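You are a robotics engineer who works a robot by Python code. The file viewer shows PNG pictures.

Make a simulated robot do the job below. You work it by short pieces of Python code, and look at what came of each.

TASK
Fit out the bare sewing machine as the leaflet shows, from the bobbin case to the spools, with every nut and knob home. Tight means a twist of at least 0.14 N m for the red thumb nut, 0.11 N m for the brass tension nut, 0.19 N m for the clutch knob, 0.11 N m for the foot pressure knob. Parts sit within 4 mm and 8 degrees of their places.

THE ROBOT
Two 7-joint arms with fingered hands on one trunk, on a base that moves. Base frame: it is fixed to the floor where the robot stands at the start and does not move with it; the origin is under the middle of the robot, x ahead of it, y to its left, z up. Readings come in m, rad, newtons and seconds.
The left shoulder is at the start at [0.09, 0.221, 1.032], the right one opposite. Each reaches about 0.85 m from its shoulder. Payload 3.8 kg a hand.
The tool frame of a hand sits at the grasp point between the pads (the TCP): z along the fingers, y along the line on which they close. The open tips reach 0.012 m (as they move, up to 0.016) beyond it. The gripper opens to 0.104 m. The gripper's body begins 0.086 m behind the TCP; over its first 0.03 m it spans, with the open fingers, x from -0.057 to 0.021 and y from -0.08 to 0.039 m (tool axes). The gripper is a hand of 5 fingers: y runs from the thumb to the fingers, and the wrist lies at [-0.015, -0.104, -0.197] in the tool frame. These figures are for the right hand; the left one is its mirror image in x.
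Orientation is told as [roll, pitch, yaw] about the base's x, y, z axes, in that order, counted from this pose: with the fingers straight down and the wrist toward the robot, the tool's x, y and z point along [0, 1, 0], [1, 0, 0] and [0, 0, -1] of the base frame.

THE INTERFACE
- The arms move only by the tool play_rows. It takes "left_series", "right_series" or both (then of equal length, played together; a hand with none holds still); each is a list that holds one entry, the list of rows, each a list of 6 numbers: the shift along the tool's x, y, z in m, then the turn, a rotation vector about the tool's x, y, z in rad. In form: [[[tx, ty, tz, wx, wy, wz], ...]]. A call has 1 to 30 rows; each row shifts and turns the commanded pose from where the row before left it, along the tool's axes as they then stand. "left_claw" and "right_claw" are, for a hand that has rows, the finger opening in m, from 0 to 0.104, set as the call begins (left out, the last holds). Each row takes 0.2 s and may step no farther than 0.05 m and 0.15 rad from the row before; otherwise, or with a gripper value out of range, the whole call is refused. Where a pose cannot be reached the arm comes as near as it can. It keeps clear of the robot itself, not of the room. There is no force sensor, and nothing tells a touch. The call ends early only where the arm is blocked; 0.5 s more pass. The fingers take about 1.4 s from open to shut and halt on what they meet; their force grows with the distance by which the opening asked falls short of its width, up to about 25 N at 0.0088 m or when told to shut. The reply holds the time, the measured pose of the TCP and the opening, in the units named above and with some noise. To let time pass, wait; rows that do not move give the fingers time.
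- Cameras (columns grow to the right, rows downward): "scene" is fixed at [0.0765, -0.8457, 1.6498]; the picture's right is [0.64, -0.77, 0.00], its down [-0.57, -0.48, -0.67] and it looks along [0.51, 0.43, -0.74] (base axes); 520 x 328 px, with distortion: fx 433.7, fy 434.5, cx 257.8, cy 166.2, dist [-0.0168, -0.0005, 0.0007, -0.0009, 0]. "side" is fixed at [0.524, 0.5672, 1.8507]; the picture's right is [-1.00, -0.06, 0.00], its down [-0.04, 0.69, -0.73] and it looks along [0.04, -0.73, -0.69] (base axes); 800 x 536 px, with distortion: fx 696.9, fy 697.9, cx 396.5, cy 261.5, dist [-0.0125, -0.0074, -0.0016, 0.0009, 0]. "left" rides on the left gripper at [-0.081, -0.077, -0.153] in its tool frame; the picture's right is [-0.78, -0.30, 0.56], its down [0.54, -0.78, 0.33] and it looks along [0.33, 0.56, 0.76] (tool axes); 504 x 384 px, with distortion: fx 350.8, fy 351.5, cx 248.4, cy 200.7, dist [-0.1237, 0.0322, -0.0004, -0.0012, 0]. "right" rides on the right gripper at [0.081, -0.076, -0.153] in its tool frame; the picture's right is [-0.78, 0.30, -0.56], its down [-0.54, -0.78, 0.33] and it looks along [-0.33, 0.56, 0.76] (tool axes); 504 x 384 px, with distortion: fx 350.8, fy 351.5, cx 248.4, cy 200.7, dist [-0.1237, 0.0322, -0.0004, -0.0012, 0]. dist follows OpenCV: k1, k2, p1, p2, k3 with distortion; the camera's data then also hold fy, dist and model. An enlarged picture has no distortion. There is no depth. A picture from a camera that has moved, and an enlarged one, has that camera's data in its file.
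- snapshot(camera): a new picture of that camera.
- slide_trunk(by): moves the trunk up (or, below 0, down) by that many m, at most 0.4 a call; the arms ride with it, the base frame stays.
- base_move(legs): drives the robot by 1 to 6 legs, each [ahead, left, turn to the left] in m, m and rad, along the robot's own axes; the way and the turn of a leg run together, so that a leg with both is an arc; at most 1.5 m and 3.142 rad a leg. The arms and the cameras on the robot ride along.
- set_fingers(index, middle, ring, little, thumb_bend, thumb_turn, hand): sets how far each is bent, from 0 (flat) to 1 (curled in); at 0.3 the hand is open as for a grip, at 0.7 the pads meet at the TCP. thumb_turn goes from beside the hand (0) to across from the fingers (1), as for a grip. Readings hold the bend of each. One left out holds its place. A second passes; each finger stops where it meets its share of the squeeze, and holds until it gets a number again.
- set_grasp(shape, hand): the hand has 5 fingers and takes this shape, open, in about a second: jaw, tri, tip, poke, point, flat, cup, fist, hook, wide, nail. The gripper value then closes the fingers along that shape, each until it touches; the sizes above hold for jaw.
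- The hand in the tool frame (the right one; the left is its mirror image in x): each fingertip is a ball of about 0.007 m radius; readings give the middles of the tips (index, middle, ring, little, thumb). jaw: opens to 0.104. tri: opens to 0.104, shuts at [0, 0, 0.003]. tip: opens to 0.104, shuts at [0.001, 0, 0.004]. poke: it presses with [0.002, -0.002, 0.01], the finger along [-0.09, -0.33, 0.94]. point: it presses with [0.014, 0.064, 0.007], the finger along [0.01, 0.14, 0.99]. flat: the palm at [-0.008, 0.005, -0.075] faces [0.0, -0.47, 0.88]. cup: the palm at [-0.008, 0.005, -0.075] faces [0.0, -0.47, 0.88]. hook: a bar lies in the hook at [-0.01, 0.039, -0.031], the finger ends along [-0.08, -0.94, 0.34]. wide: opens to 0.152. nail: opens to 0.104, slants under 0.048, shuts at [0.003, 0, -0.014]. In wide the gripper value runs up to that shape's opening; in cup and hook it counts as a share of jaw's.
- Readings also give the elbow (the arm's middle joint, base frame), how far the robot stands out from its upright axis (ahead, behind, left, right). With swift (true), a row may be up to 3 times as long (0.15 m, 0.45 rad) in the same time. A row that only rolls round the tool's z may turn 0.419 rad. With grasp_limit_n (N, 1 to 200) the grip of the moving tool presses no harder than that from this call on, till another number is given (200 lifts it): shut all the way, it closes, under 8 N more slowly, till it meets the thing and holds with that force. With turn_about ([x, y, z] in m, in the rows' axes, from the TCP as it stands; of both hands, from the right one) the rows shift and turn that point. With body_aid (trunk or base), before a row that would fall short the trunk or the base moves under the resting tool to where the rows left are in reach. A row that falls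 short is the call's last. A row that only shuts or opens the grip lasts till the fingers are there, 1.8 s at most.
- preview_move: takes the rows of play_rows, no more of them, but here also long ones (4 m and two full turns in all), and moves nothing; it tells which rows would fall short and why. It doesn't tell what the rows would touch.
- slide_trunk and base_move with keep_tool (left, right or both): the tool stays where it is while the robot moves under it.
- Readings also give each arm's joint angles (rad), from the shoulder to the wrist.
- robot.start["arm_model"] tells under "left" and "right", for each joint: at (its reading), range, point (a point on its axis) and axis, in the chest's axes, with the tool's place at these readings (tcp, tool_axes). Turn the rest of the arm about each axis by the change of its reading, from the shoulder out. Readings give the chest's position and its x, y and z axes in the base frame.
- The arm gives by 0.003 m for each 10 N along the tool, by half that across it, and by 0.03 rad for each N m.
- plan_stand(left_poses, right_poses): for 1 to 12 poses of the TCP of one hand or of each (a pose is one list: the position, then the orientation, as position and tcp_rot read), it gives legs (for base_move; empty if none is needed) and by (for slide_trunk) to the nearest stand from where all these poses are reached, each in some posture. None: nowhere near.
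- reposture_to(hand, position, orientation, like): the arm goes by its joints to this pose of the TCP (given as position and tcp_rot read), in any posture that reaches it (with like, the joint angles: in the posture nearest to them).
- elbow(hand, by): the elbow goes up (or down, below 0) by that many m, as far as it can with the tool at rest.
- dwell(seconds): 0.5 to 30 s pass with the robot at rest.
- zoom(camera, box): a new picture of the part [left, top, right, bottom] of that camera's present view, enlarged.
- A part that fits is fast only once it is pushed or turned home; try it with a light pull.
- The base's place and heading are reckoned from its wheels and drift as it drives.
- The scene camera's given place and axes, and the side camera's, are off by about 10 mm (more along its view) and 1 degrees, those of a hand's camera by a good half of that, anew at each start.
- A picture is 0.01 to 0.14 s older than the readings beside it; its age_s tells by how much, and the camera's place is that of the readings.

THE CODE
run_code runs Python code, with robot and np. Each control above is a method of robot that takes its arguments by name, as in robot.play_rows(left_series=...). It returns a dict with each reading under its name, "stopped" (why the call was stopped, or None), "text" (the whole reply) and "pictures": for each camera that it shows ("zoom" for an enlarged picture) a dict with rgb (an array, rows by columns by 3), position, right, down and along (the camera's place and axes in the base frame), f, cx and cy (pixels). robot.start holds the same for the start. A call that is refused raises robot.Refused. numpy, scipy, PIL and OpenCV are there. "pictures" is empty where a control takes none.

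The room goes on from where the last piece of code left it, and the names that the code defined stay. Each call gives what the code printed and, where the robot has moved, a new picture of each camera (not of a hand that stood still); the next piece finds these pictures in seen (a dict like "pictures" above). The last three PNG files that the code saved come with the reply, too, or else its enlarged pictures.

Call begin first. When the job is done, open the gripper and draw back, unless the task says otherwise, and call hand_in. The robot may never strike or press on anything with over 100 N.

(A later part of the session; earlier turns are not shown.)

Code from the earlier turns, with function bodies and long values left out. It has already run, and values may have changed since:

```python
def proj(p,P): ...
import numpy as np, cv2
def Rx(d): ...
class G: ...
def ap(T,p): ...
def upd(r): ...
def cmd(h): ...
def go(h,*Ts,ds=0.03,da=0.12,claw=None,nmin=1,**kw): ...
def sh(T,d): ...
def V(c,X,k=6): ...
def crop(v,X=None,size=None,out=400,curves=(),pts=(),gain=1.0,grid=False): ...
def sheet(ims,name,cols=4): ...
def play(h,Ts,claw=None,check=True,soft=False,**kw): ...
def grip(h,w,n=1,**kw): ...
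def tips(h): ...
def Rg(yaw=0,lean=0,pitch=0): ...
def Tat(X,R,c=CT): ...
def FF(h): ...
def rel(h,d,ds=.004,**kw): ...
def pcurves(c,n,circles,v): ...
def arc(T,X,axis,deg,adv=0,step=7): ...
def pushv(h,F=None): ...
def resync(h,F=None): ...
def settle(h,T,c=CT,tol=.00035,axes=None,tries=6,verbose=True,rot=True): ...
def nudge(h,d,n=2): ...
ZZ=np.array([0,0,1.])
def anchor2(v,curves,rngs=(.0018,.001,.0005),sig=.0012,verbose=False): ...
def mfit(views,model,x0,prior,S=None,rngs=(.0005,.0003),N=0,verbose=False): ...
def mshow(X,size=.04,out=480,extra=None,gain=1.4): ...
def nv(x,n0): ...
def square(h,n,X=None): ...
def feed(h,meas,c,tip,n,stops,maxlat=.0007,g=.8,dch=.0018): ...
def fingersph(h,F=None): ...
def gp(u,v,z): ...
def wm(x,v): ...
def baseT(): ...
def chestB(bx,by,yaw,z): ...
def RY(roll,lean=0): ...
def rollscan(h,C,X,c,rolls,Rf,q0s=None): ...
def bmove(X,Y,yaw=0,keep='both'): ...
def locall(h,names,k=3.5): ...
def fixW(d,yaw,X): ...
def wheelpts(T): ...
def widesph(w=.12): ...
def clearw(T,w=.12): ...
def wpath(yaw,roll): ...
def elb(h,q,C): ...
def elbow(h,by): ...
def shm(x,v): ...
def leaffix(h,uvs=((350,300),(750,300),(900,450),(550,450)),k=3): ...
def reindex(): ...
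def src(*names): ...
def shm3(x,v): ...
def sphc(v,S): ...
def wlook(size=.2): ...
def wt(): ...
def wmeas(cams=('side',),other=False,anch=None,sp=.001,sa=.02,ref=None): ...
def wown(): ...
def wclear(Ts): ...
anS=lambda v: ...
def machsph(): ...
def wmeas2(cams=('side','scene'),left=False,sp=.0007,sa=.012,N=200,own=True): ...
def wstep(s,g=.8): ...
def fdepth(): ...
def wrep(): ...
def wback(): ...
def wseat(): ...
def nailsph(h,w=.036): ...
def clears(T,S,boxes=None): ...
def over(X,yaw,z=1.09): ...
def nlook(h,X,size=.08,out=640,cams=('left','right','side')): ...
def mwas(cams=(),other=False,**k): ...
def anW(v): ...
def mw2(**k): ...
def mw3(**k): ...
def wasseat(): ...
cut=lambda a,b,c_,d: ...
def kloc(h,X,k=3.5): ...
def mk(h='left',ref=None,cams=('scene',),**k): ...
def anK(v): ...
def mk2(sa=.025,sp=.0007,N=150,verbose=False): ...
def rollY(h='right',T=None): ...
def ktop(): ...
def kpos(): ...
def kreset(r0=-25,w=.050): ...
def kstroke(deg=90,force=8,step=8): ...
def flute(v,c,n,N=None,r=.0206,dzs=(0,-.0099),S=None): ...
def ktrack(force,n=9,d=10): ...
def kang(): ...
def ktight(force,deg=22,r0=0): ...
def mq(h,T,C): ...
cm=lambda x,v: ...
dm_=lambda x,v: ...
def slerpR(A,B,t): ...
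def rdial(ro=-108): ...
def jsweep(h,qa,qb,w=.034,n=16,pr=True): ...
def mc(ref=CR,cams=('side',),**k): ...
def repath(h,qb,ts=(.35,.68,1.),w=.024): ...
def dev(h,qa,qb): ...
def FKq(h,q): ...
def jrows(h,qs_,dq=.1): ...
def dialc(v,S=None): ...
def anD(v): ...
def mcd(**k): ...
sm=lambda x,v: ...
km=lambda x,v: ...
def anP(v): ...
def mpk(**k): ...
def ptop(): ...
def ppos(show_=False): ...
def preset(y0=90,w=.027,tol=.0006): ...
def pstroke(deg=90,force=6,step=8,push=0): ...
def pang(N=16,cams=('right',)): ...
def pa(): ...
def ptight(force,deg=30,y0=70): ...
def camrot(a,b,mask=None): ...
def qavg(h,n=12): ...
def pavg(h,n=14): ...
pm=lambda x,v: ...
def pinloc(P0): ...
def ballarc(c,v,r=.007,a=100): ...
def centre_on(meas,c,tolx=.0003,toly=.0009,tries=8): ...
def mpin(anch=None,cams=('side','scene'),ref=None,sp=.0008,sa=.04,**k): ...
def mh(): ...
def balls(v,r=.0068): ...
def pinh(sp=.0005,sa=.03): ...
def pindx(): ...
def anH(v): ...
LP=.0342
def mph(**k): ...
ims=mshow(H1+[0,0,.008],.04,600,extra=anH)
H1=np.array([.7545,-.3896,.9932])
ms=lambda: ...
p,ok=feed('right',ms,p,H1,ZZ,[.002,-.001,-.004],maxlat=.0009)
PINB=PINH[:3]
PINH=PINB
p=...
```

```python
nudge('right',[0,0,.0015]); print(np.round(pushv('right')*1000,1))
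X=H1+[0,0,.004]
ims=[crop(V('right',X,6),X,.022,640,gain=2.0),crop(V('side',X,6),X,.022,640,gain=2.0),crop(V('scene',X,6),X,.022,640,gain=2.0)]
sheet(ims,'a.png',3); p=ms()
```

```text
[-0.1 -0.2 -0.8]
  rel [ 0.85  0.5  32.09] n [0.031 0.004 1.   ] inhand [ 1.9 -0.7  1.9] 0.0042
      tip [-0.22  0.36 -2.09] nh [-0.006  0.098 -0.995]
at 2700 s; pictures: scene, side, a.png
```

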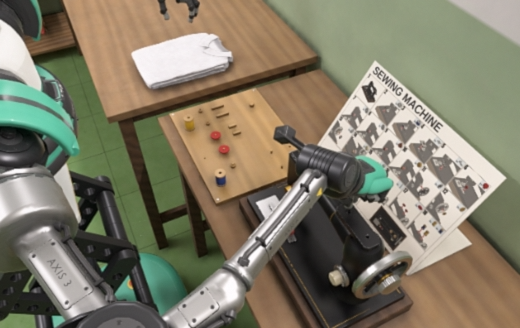

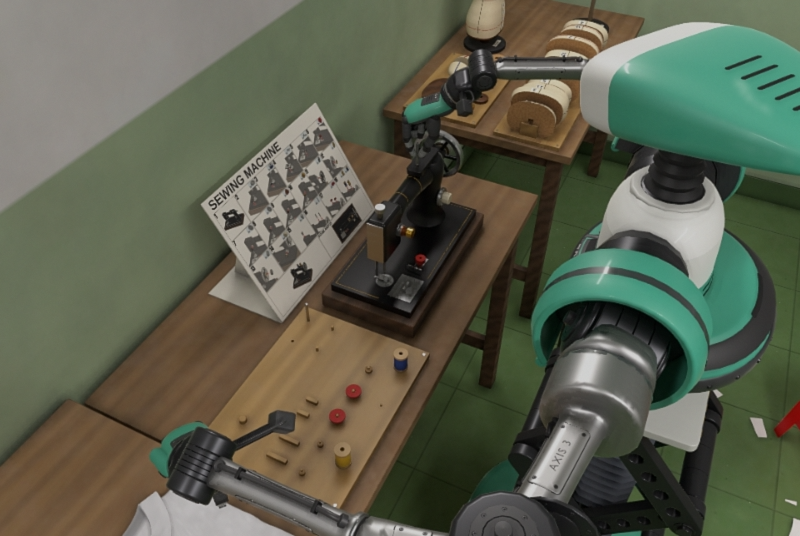

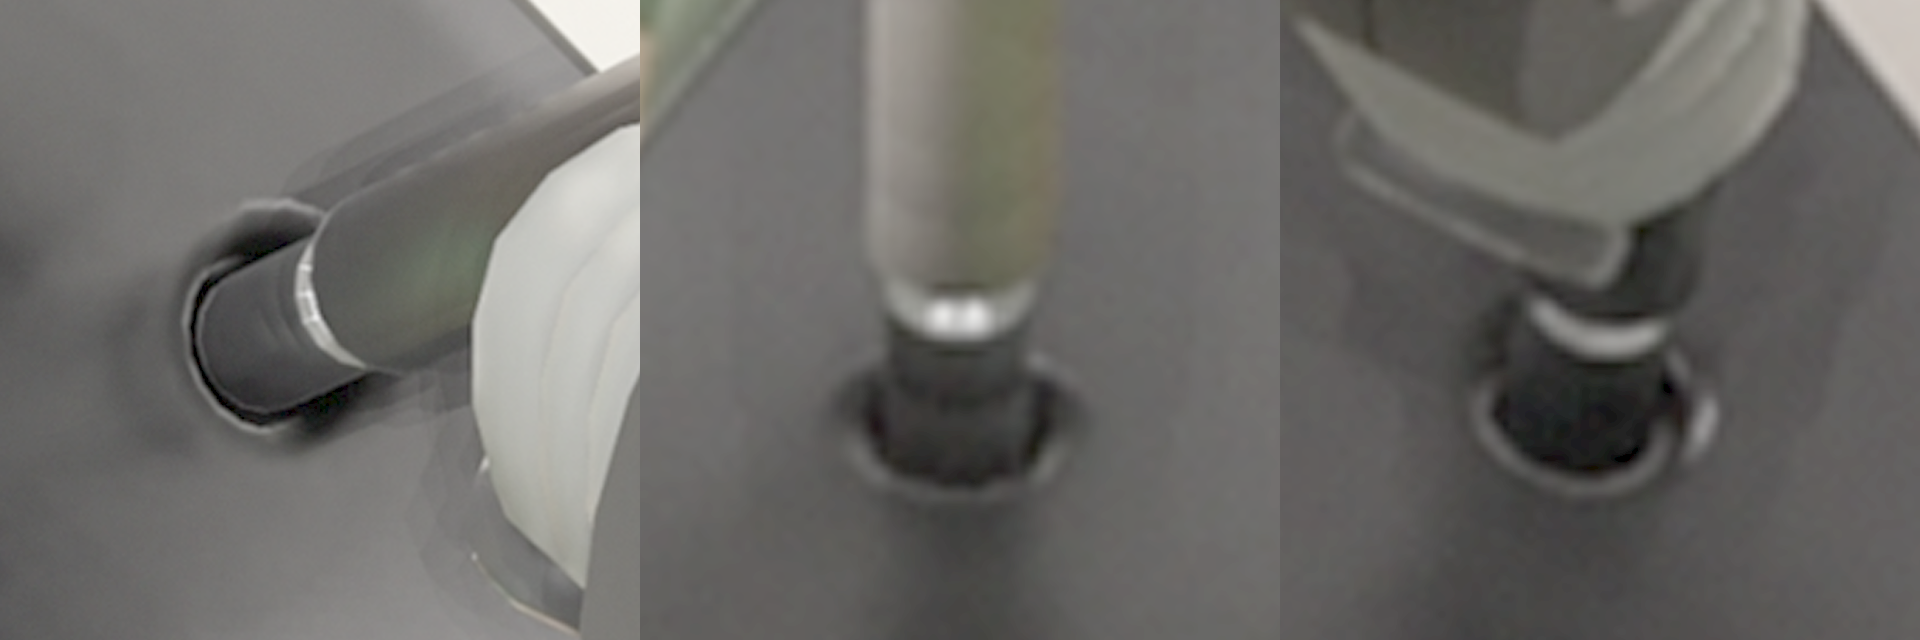

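```python
nudge('right',[-.0006,-.0002,0])
grip('right',0.0,grasp_limit_n=12); p=ms(); print(tips('right')[0],tips('right')[4],np.round(pushv('right')*1000,1))
ims=mshow(H1+[0,0,.02],.07,500)
for k in range(4):
    e=H1-G.c
    if np.linalg.norm(e[:2])>.0025: print('off axis'); break
    rel('right',np.r_[e[:2]*.6,-.0015],ds=.001); p=ms(); pv=pushv('right'); print('   push',np.round(pv*1000,1),tips('right')[0],tips('right')[4])
    if pv[2]<-.0042 or p[2]-H1[2]<-.005: break
sheet(ims+mshow(H1+[0,0,.02],.07,500),'a.png',3)
```

```text
rel [ 0.27  0.45 31.86] n [ 0.018 -0.005  1.   ] inhand [ 2.4 -0.   2. ] 0.0034
      tip [-0.35  0.61 -2.33] nh [-0.012  0.085 -0.996]
[0.8, 7.6, 3.9] [-0.1, -7.9, 2.3] [ 0.3  0.4 -0.7]
  rel [-0.03 -0.11 32.01] n [ 0.009 -0.015  1.   ] inhand [ 2.  -0.1  1.5] 0.0028
      tip [-0.34  0.41 -2.19] nh [-0.019  0.074 -0.997]
   push [ 0.7  0.2 -2. ] [0.8, 7.6, 3.9] [-0.1, -7.9, 2.3]
  rel [ 0.44  0.47 31.61] n [0.03 0.   1.  ] inhand [1.5 0.2 1.9] 0.0028
      tip [-0.58  0.47 -2.57] nh [-0.009  0.099 -0.995]
   push [ 0.9 -1.3 -3. ] [0.8, 7.6, 3.9] [-0.1, -7.9, 2.3]
  rel [ 0.7  -0.74 30.7 ] n [ 0.024 -0.009  1.   ] inhand [1.5 0.3 1.9] 0.0028
      tip [-0.12 -0.44 -3.49] nh [-0.017  0.094 -0.995]
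   push [ 0.5 -0.3 -4. ] [0.8, 7.6, 3.9] [-0.1, -7.9, 2.3]
  rel [ 0.23 -0.54 30.13] n [ 0.017 -0.003  1.   ] inhand [1.6 0.4 1.7] 0.0028
      tip [-0.35 -0.44 -4.06] nh [-0.01   0.088 -0.996]
   push [ 0.5  0.3 -4.9] [0.8, 7.6, 3.9] [-0.1, -7.9, 2.3]
at 2704 s; pictures: scene, side, a.png
```

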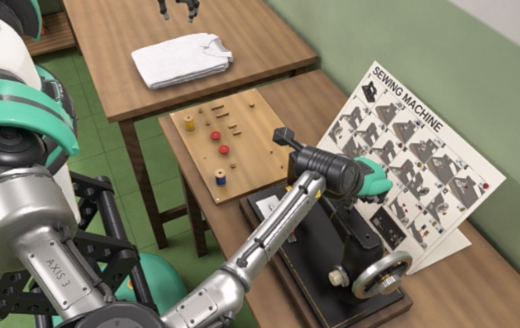

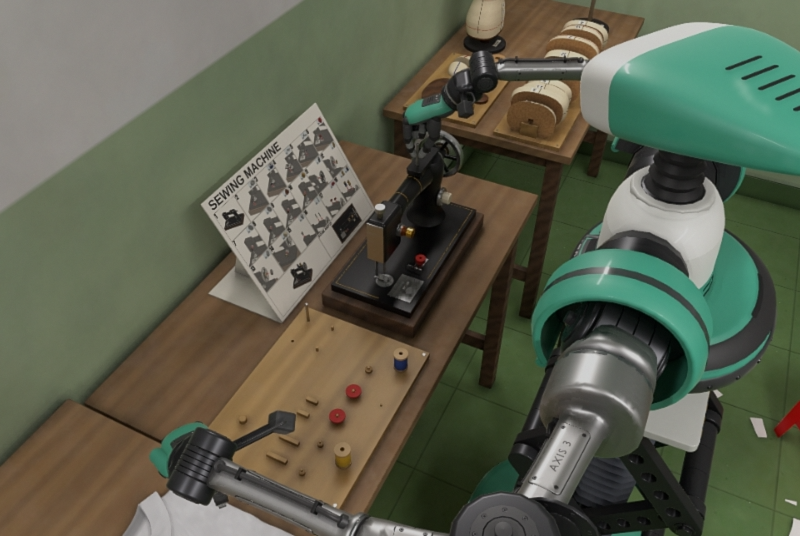

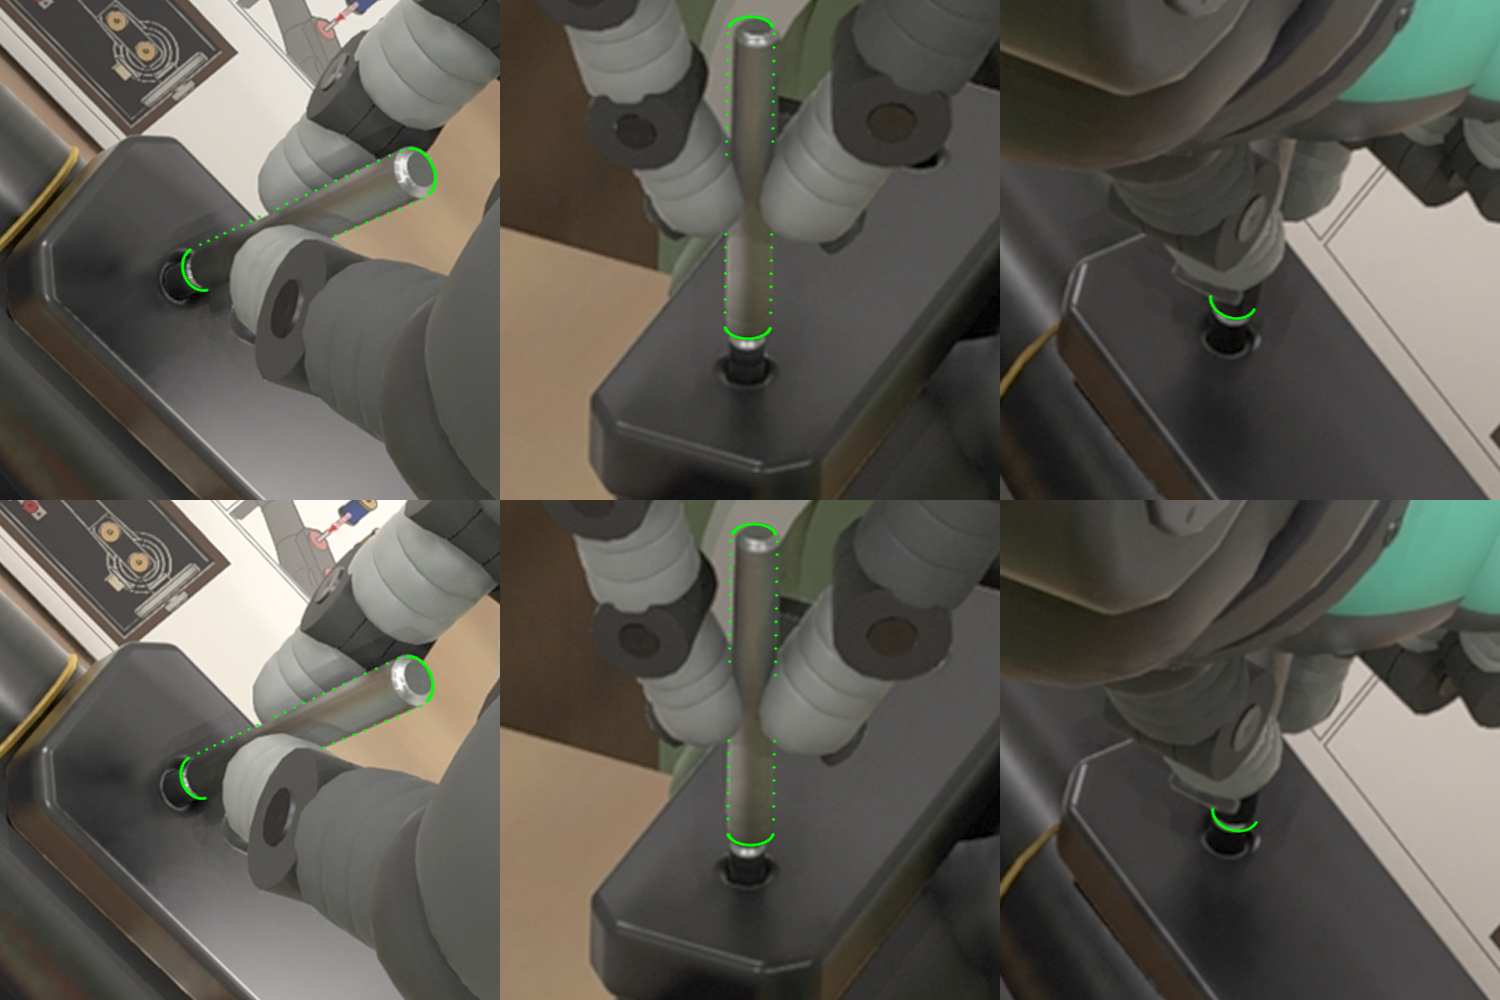

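```python
for k in range(5):
    e=H1-G.c
    if np.linalg.norm(e[:2])>.0025: print('off axis'); break
    rel('right',np.r_[e[:2]*.3,-.0015],ds=.001); p=ms(); pv=pushv('right'); print('   push',np.round(pv*1000,1),tips('right')[0],tips('right')[4])
    if pv[2]<-.0068 or p[2]-H1[2]<-.0095 or G.ch[2]<-.001: break
sheet(mshow(H1+[0,0,.02],.07,600),'a.png',3)
```

```text
rel [-0.33  0.22 30.71] n [-0.009  0.008  1.   ] inhand [ 2.2 -0.3  1. ] 0.0028
      tip [-0.02 -0.06 -3.48] nh [ 0.007  0.067 -0.998]
   push [ 0.1  0.3 -5.8] [0.8, 7.6, 3.9] [-0.1, -7.9, 2.3]
  rel [-0.23  1.54 30.29] n [0.027 0.018 0.999] inhand [ 2.  -0.   0.5] 0.0028
      tip [-1.16  0.91 -3.89] nh [ 0.007  0.106 -0.994]
   push [ 0.5 -0.8 -6.4] [1.2, 6.7, 4.1] [-0.1, -7.9, 2.3]
  rel [ 0.49  0.01 29.19] n [ 0.02  -0.022  1.   ] inhand [ 2.3 -0.3  1.1] 0.0028
      tip [-0.21  0.77 -4.99] nh [-0.031  0.09  -0.995]
   push [-0.7 -0.3 -7.4] [1.2, 6.7, 4.1] [-0.1, -7.9, 2.3]
at 2706 s; pictures: scene, side, a.png
```

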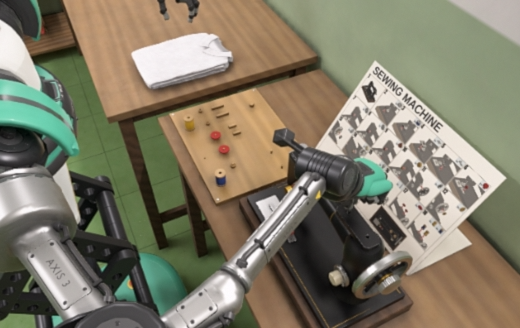

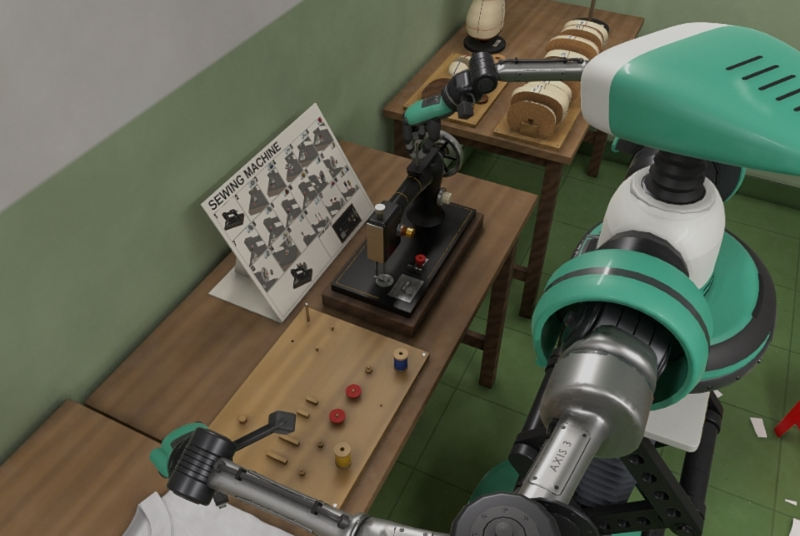

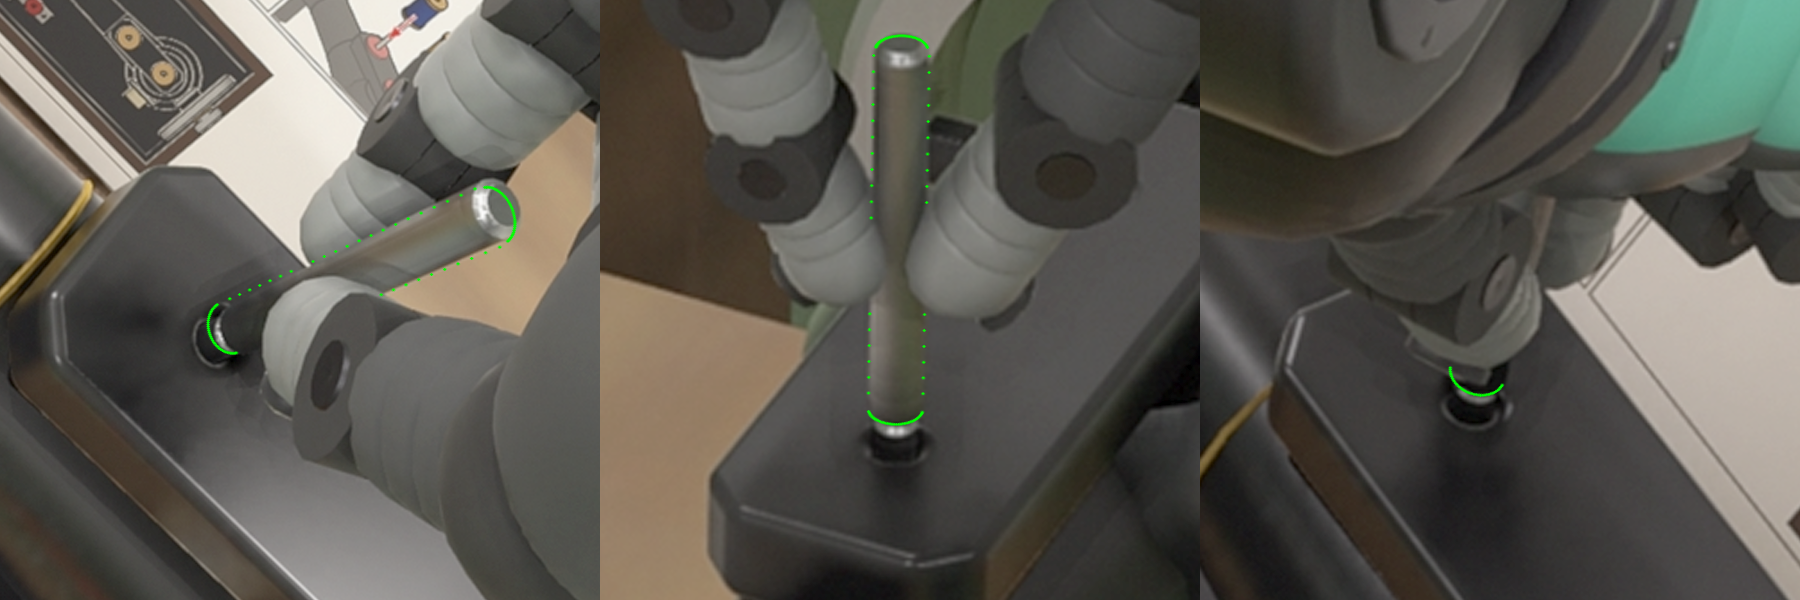

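```python
def pinside(show_=True):
    "depth from the fixed side camera; pin taken as upright on the hole's axis in Y"
    X=G.H+[0,0,.028]; v=V('side',X); S=fingersph('right') if np.linalg.norm(FF('right')[:3,3]-X)<.2 else None
    x=mfit([v],lambda x,v:pcurves(np.r_[x[0],G.H[1],x[1]],np.r_[x[2]*50,0,1],PINB,v),[G.H[0],G.pinz,0],[.0004,.0012,.0003],S,N=250); G.pinz=x[1]
    print('  side: depth %.2f dx %.2f tilt %.3f'%((G.H[2]+LP-x[1])*1000,(x[0]-G.H[0])*1000,x[2]*50)); return (G.H[2]+LP-x[1])
G.pinz=G.c[2]; pinside(); ims=mshow(H1+[0,0,.025],.07,500)
for k in range(3):
    play('right',[sh(cmd('right'),[0,0,.002])]*2,check=False); pinside(); print(np.round(pushv('right')*1000,1)); ims+=mshow(H1+[0,0,.025],.07,500)
sheet(ims,'a.png',4)
```

```text
side: depth 7.03 dx 0.44 tilt 0.008
  side: depth 7.14 dx -0.25 tilt -0.012
[ 0.2 -0.5 -5.1]
  side: depth 7.12 dx -0.42 tilt -0.018
[ 0.2 -0.4 -3. ]
  side: depth 7.08 dx -1.12 tilt -0.034
[ 0.7 -0.9 -2. ]
at 2707 s; pictures: scene, side, a.png
```

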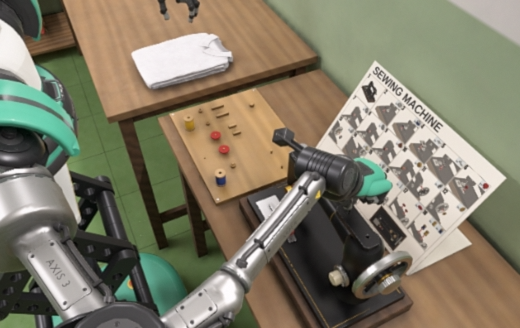

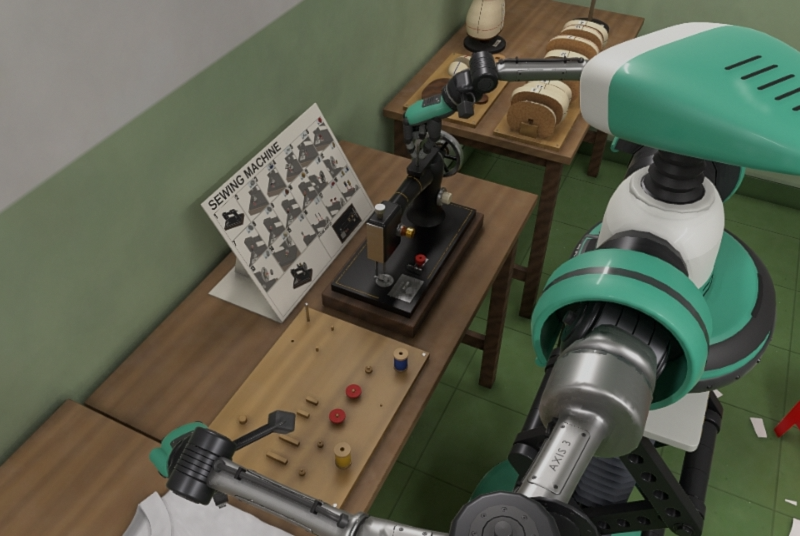

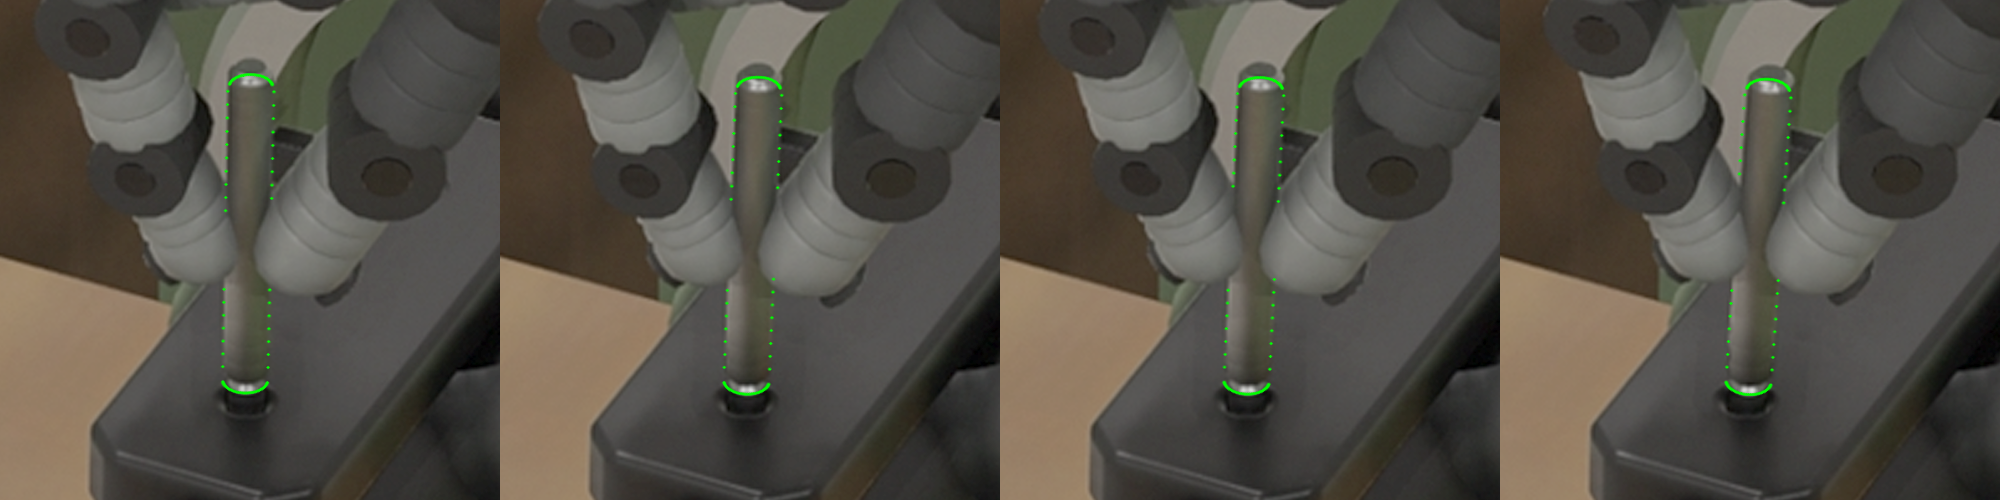

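```python
def pinside():
    X=G.H+[0,0,.028]; v=V('side',X); S=fingersph('right') if np.linalg.norm(FF('right')[:3,3]-X)<.2 else None
    g=cv2.cvtColor(v['rgb'],cv2.COLOR_RGB2GRAY).astype(np.float32)
    x=mfit([v],lambda x,v:pcurves(np.r_[x[0],G.H[1],x[1]],np.r_[x[2]*50,0,1],PINB[1:2],v),[G.H[0],G.H[2]+.028,0],[.0005,1e-6,.0004],S,N=200)
    # bright spot on the upper chamfer
    n=np.r_[x[2]*50,0,1]; zs=np.arange(.040,.062,.0001); c0=np.r_[x[0],G.H[1],x[1]]
    b=[np.mean([cv2.getRectSubPix(g,(1,1),tuple(map(float,proj(v,c0+n*(G.H[2]+z-x[1])+[dx,.0026,0])[0])))[0,0] for dx in (-.001,-.0005,0,.0005,.001)]) for z in zs]
    b=np.array(b); w=np.maximum(0,b-(b.max()*.8+np.median(b)*.2)); zt=(zs*w).sum()/w.sum()
    print('  side: glint z %.2f dx %.2f tilt %.3f'%(zt*1000,(x[0]-G.H[0])*1000,x[2]*50)); G.pinv=v; return zt
pinside()
nudge('right',[.0007,0,0]); grip('right',0.0,grasp_limit_n=16)
play('right',[sh(cmd('right'),[0,0,-.002]),sh(cmd('right'),[0,0,-.004])],check=False); pinside(); print(np.round(pushv('right')*1000,1))
ims=[crop(G.pinv,H1+[0,0,.025],.07,500,gain=1.4)]
ax=ap(cmd('right'),[.0018,0,.002])
for d in (15,-15):
    play('right',arc(cmd('right'),ax,ZZ,d,0,4)); pinside(); print(np.round(pushv('right')*1000,1),tips('right')[0],tips('right')[4]); ims.append(crop(G.pinv,H1+[0,0,.025],.07,500,gain=1.4))
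sheet(ims,'a.png',4)
```

```text
side: glint z 54.93 dx -1.26 tilt -0.042
  side: glint z 53.60 dx -0.84 tilt -0.025
[ 0.4 -0.6 -5.3]
  side: glint z 52.81 dx -0.97 tilt -0.032
[ 1.1 -0.3 -3.4] [1.4, 6.5, 2.7] [-0.9, -8.0, 3.5]
  side: glint z 52.18 dx -0.79 tilt -0.020
[ 0.2 -1.  -3.4] [1.5, 6.5, 4.1] [-0.1, -7.7, 1.6]
at 2711 s; pictures: scene, side, a.png
```

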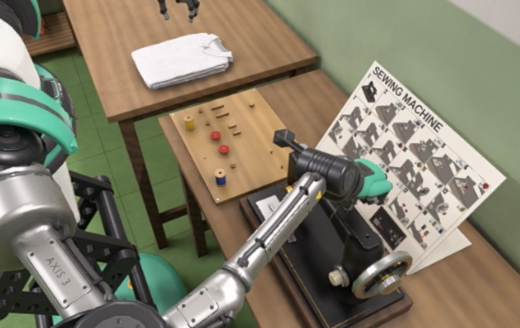

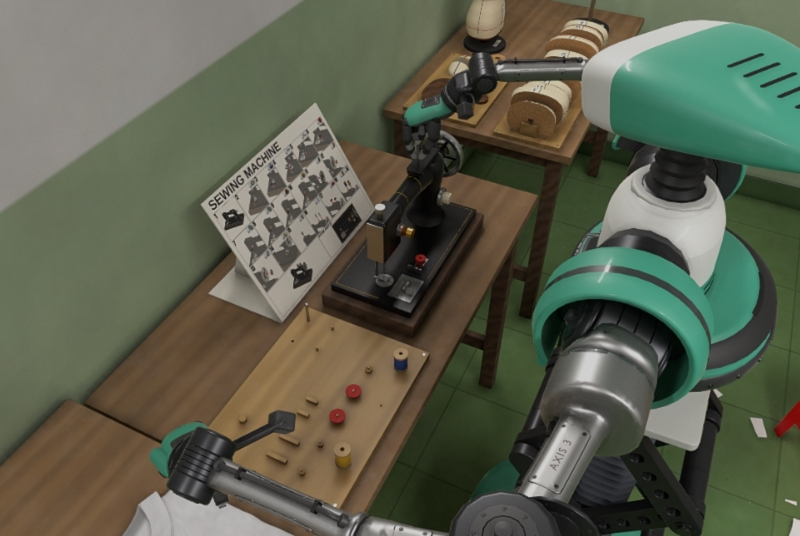

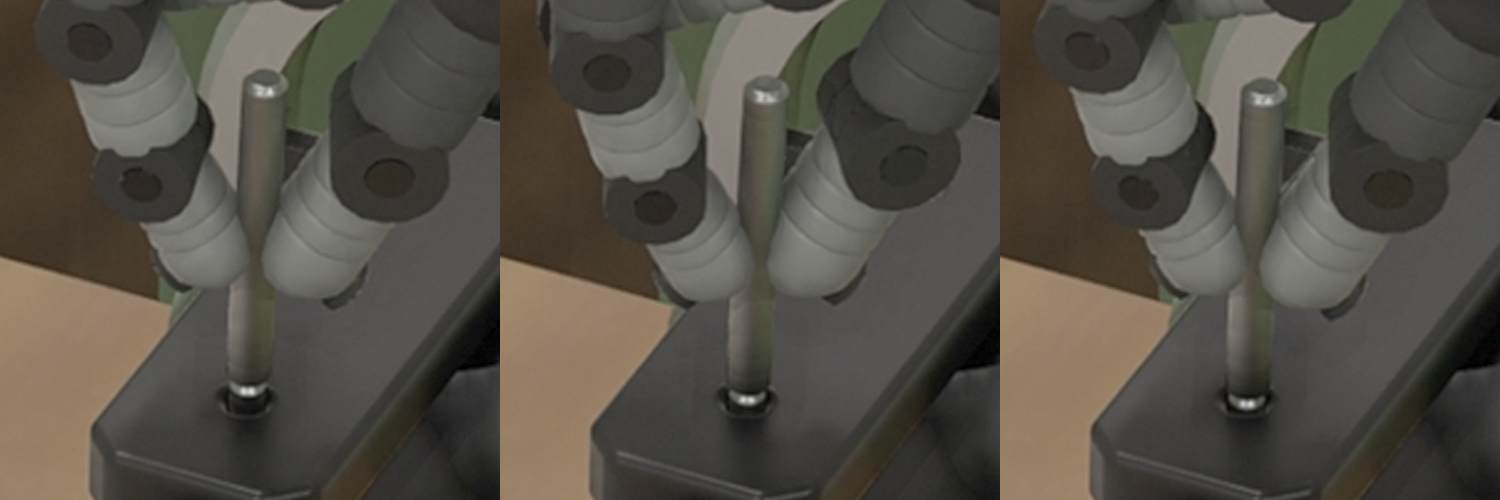

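```python
ims=[]; z0=.0522
nudge('right',[.0005,0,0])
for k in range(4):
    pv=pushv('right'); dz=np.clip(-.0055-pv[2],-.0025,0)
    play('right',[sh(cmd('right'),[0,0,dz])],check=False)
    ax=ap(cmd('right'),[.0018,0,.002]); T=cmd('right'); A=arc(T,ax,ZZ,14,0,5)
    play('right',A+A[-2::-1]+[T]); z=pinside(); print(np.round(pushv('right')*1000,1),tips('right')[0],tips('right')[4]); ims.append(crop(G.pinv,H1+[0,0,.025],.07,500,gain=1.4))
    if z0-z<.0002 and k>0: break
    z0=z
sheet(ims,'a.png',4)
```

```text
side: glint z 50.68 dx -0.89 tilt -0.024
[ 1.1 -0.8 -3.4] [1.5, 6.5, 4.1] [-0.1, -7.7, 1.6]
  side: glint z 50.29 dx -0.44 tilt -0.017
[ 0.5 -0.2 -4.9] [1.6, 6.8, 3.4] [0.9, -7.9, 1.4]
  side: glint z 50.21 dx -0.67 tilt -0.022
[ 0.3 -0.3 -5.2] [1.6, 6.8, 3.4] [0.0, -7.7, 1.9]
at 2718 s; pictures: scene, right, side, a.png
```

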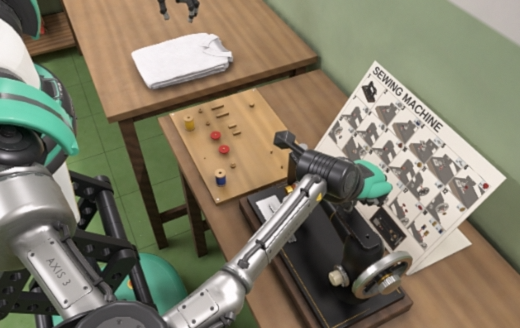

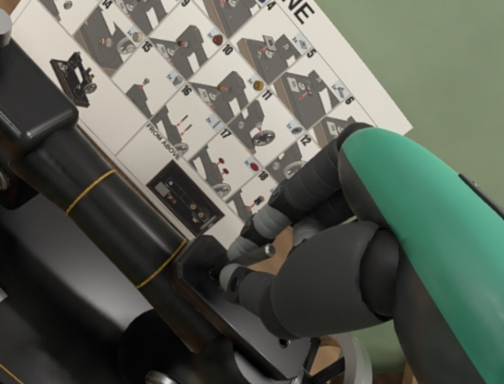

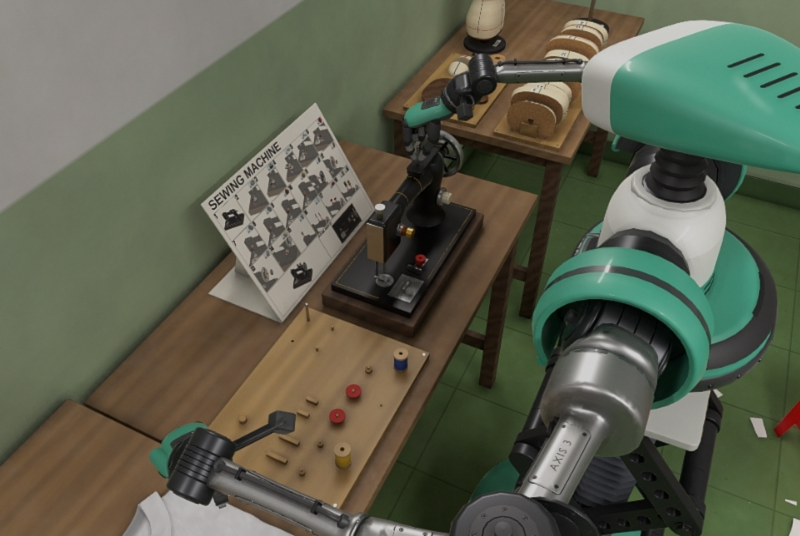

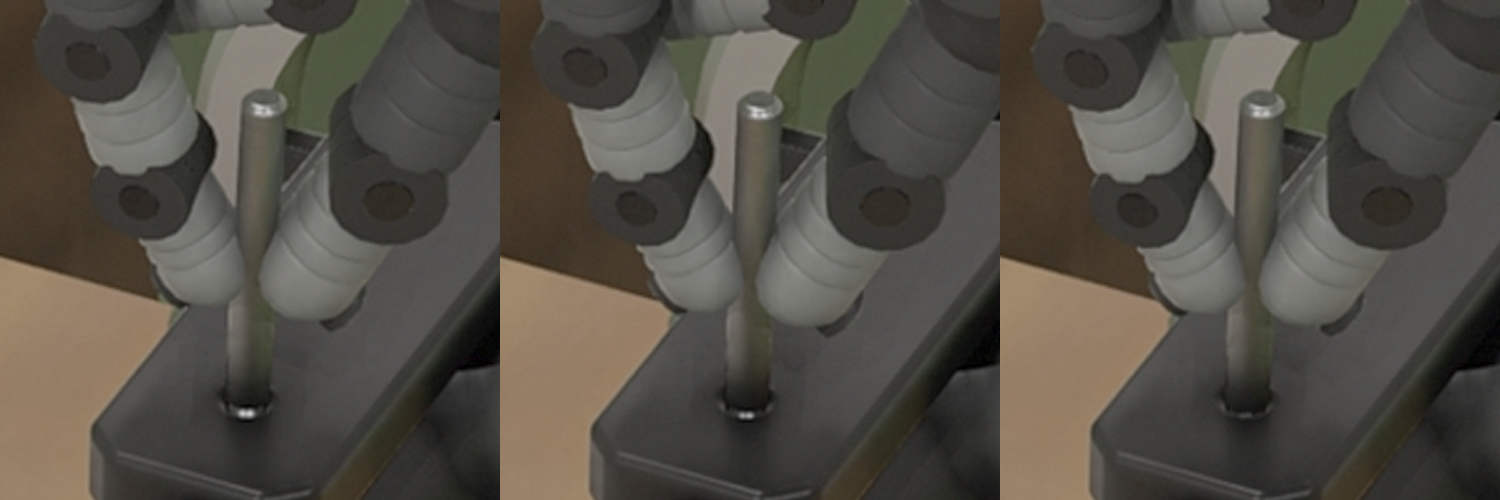

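```python
ims=[]
for k in range(2):
    pv=pushv('right'); dz=np.clip(-.007-pv[2],-.0025,0)
    play('right',[sh(cmd('right'),[0,0,dz])],check=False)
    ax=ap(cmd('right'),[.0018,0,.002]); T=cmd('right'); A=arc(T,ax,ZZ,14,0,5)
    play('right',A+A[-2::-1]+[T]); z=pinside(); print(np.round(pushv('right')*1000,1),tips('right')[0],tips('right')[4]); ims.append(crop(G.pinv,H1+[0,0,.025],.07,500,gain=1.4))
pv=pushv('right'); play('right',[sh(cmd('right'),-pv*s) for s in (.33,.66,1)],check=False); pinside(); print(np.round(pushv('right')*1000,1)); ims.append(crop(G.pinv,H1+[0,0,.025],.07,500,gain=1.4))
sheet(ims,'a.png',4)
```

```text
side: glint z 50.25 dx -0.16 tilt -0.007
[ 0.6  0.4 -5.4] [1.9, 6.9, 3.9] [-1.1, -8.6, 2.1]
  side: glint z 47.97 dx -0.43 tilt -0.020
[ 0.8  1.3 -4.7] [1.9, 6.9, 3.9] [1.2, -8.1, 2.3]
  side: glint z 48.57 dx -1.20 tilt -0.038
[ 0.3 -1.2 -2.3]
at 2723 s; pictures: scene, side, a.png
```

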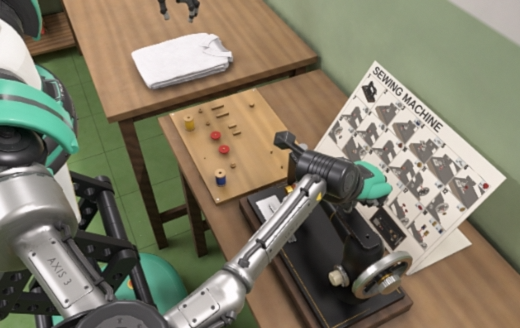

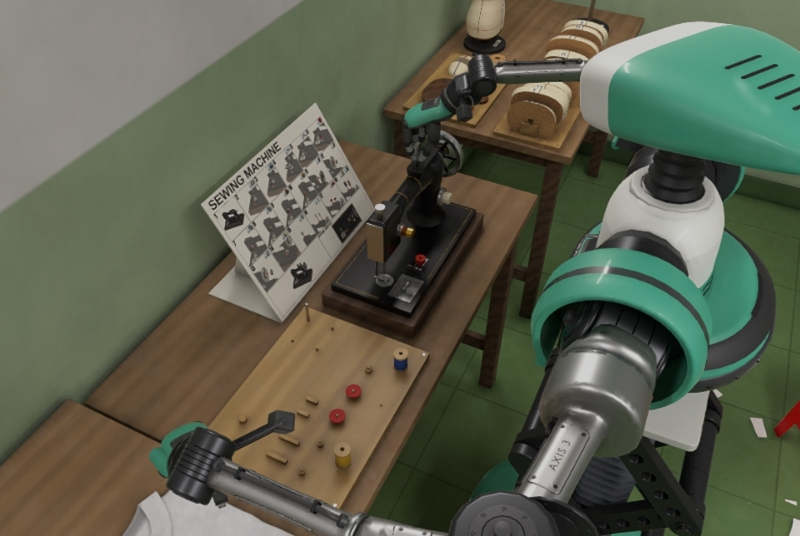

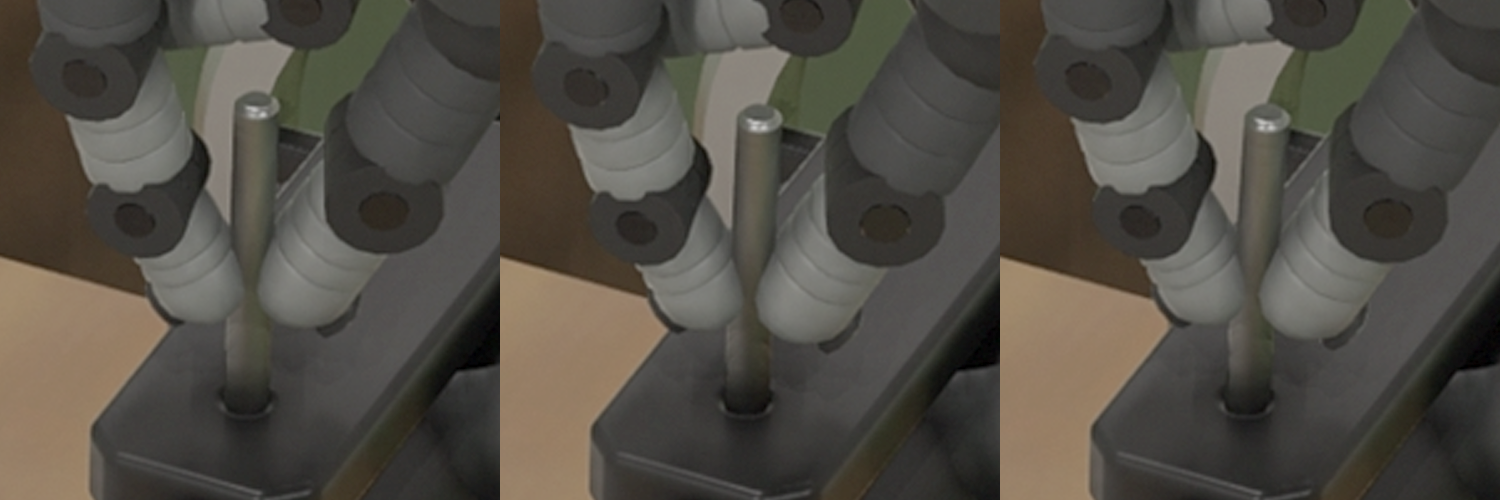

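```python
pv=pushv('right'); play('right',[sh(cmd('right'),-pv*.7)],check=False)
grip('right',.018); upd(robot.dwell(seconds=.5)); resync('right'); pinside()
X=H1+[0,0,.025]
PINT=[(0,.0021),(-.002,.0032,'side',-.043)]
def pinfit(H,top=.049,cams=('right','side','scene'),kh=2.6):
    X=H+[0,0,.025]; vs=[V(c,X,kh if c=='right' else 6) for c in cams]; S=fingersph('right')
    G.H=H; an=lambda v:pcurves(H,ZZ,[(0,.0037,'near')],v)
    vs=[anchor2(v,an(v),verbose=True) for v in vs]
    def md(x,v):
        n=nv(np.r_[0,0,0,x[3:5]],ZZ); return pcurves(H+[x[0],x[1],0]+n*x[2],n,PINT,v)
    x=mfit(vs,md,[0,0,top,0,0],[.0002,.0002,.0008,.0004,.0004],S,N=300,verbose=True); n=nv(np.r_[0,0,0,x[3:5]],ZZ)
    print('top',round(x[2]*1000,2),'base',np.round(x[:2]*1000,2),'n',np.round(n,3)); return H+[x[0],x[1],0]+n*x[2],n
pt,pn=pinfit(H1); sheet(mshow(X,.07,640),'a.png',3)
```

```text
side: glint z 48.28 dx -1.21 tilt -0.039
  anch right [ 0.24 -0.23  0.22] 35 38
  fit [-0.0002  0.0001  0.0484 -0.0005 -0.0002] [(100, 107, 0.03), (50, 109, 0.19)]
top 48.38 base [-0.21  0.12] n [-0.026 -0.008  1.   ]
at 2725 s; pictures: scene, right, side, a.png
```

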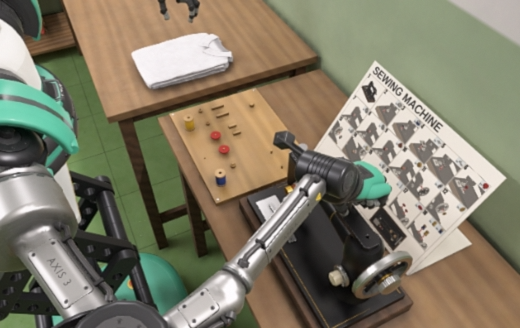

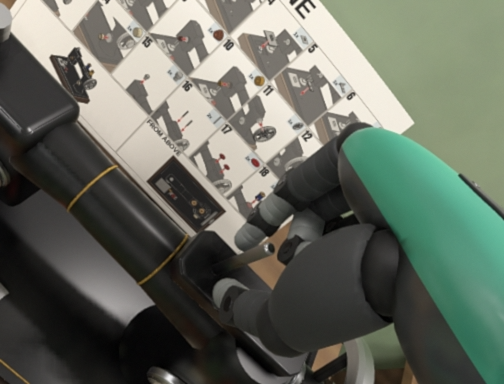

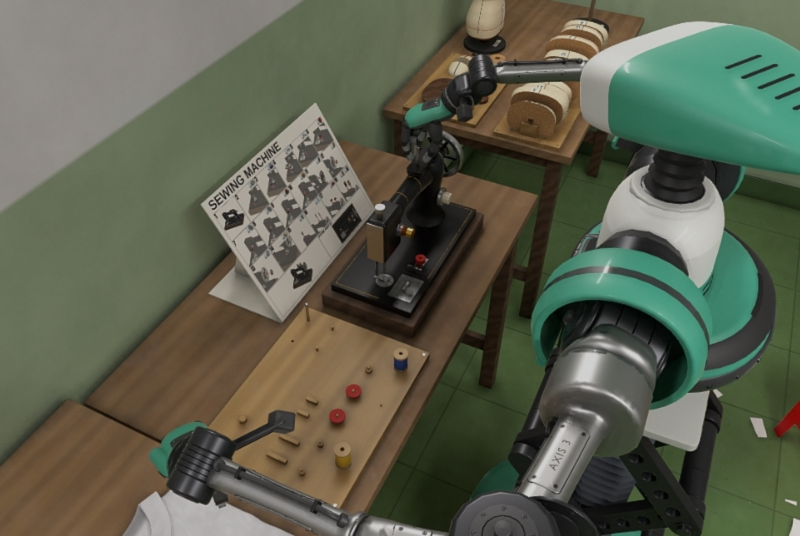

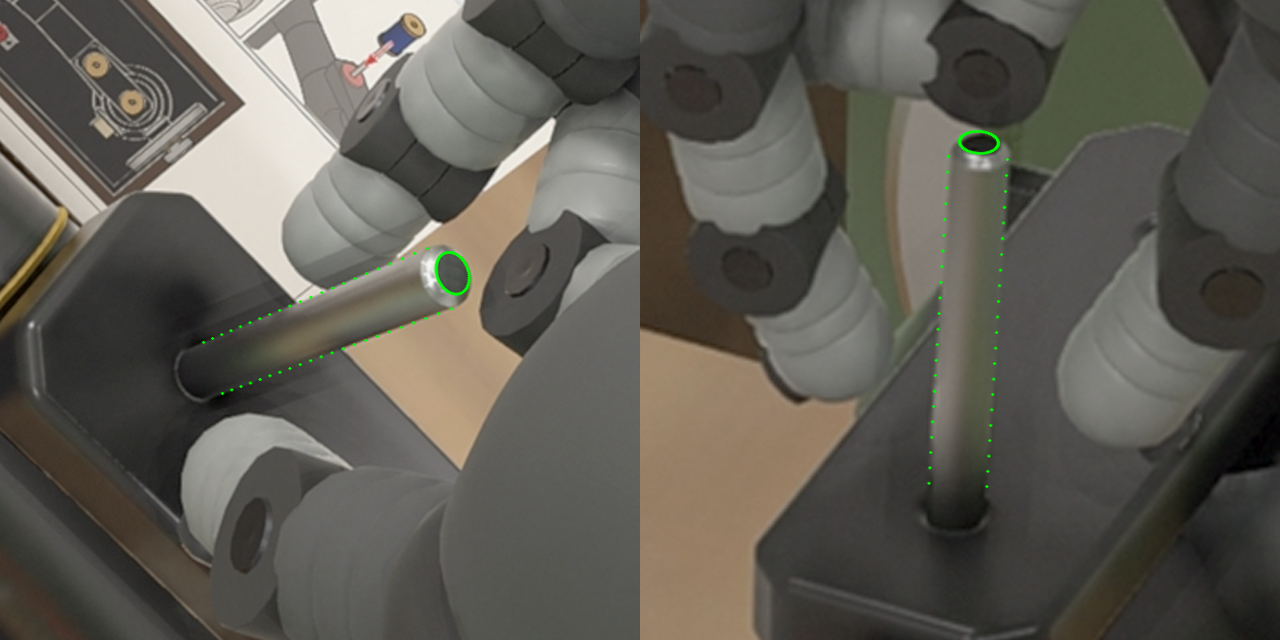

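```python
CPN=np.array([.0014,-.0005,.003])
def pin_regrip(pt,pn,yaw=15,force=16):
    X=pt-pn*.022
    T=Tat(X,Rg(yaw,0,0)@Rx(0),CPN); go('right',T,ds=.003,da=.04); settle('right',T,c=CPN,tol=.0005,tries=4)
    grip('right',0.0,grasp_limit_n=force); print(tips('right')[0],tips('right')[4],np.round(pushv('right')*1000,1))
def pin_work(push=.007,n=2):
    ims=[]
    for k in range(n):
        pv=pushv('right'); dz=np.clip(-push-pv[2],-.007,0)
        play('right',[sh(cmd('right'),[0,0,dz*s]) for s in (.33,.66,1)],check=False)
        ax=ap(cmd('right'),CPN); T=cmd('right'); A=arc(T,ax,ZZ,14,0,5)
        play('right',A+A[-2::-1]+[T]); z=pinside(); print(np.round(pushv('right')*1000,1),tips('right')[0],tips('right')[4]); ims.append(crop(G.pinv,G.H+[0,0,.025],.07,500,gain=1.4))
    return ims
def unload():
    for k in range(3):
        pv=pushv('right')
        if np.linalg.norm(pv)<.0012: break
        play('right',[sh(cmd('right'),-pv*s) for s in (.5,1)],check=False)
pin_regrip(pt,pn); pinside(); nudge('right',[.0005,0,0]); ims=pin_work(.007,3); unload()
grip('right',.018); upd(robot.dwell(seconds=.5)); resync('right'); pt,pn=pinfit(H1,.048); sheet(ims+mshow(X,.07,500),'a.png',3)
```

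```text
settled 4 [0.37 0.49 0.11] [ 0.01 -0.31  0.06]
[1.4, 7.3, 5.0] [-0.4, -8.8, 3.4] [-0.5 -1.8  0.9]
  side: glint z 48.28 dx -1.37 tilt -0.040
  side: glint z 47.68 dx -0.45 tilt -0.017
[-0.4 -2.6 -4.5] [1.3, 6.8, 5.5] [-0.6, -8.3, 2.1]
  side: glint z 47.55 dx 0.17 tilt -0.000
[-0.8 -0.8 -6.1] [1.3, 6.8, 5.5] [0.8, -7.7, 2.4]
  side: glint z 46.86 dx -0.02 tilt -0.006
[-0.4 -1.2 -6.4] [1.3, 6.8, 5.5] [0.8, -7.7, 2.4]
  anch right [0.29 0.03 0.14] 34 38
  fit [-0.0003  0.0002  0.0475 -0.0002  0.    ] [(103, 111, 0.04), (52, 107, 0.15), (8, 11, 0.1)]
top 47.49 base [-0.32  0.21] n [-0.008  0.001  1.   ]
at 2741 s; pictures: scene, right, side, a.png
```

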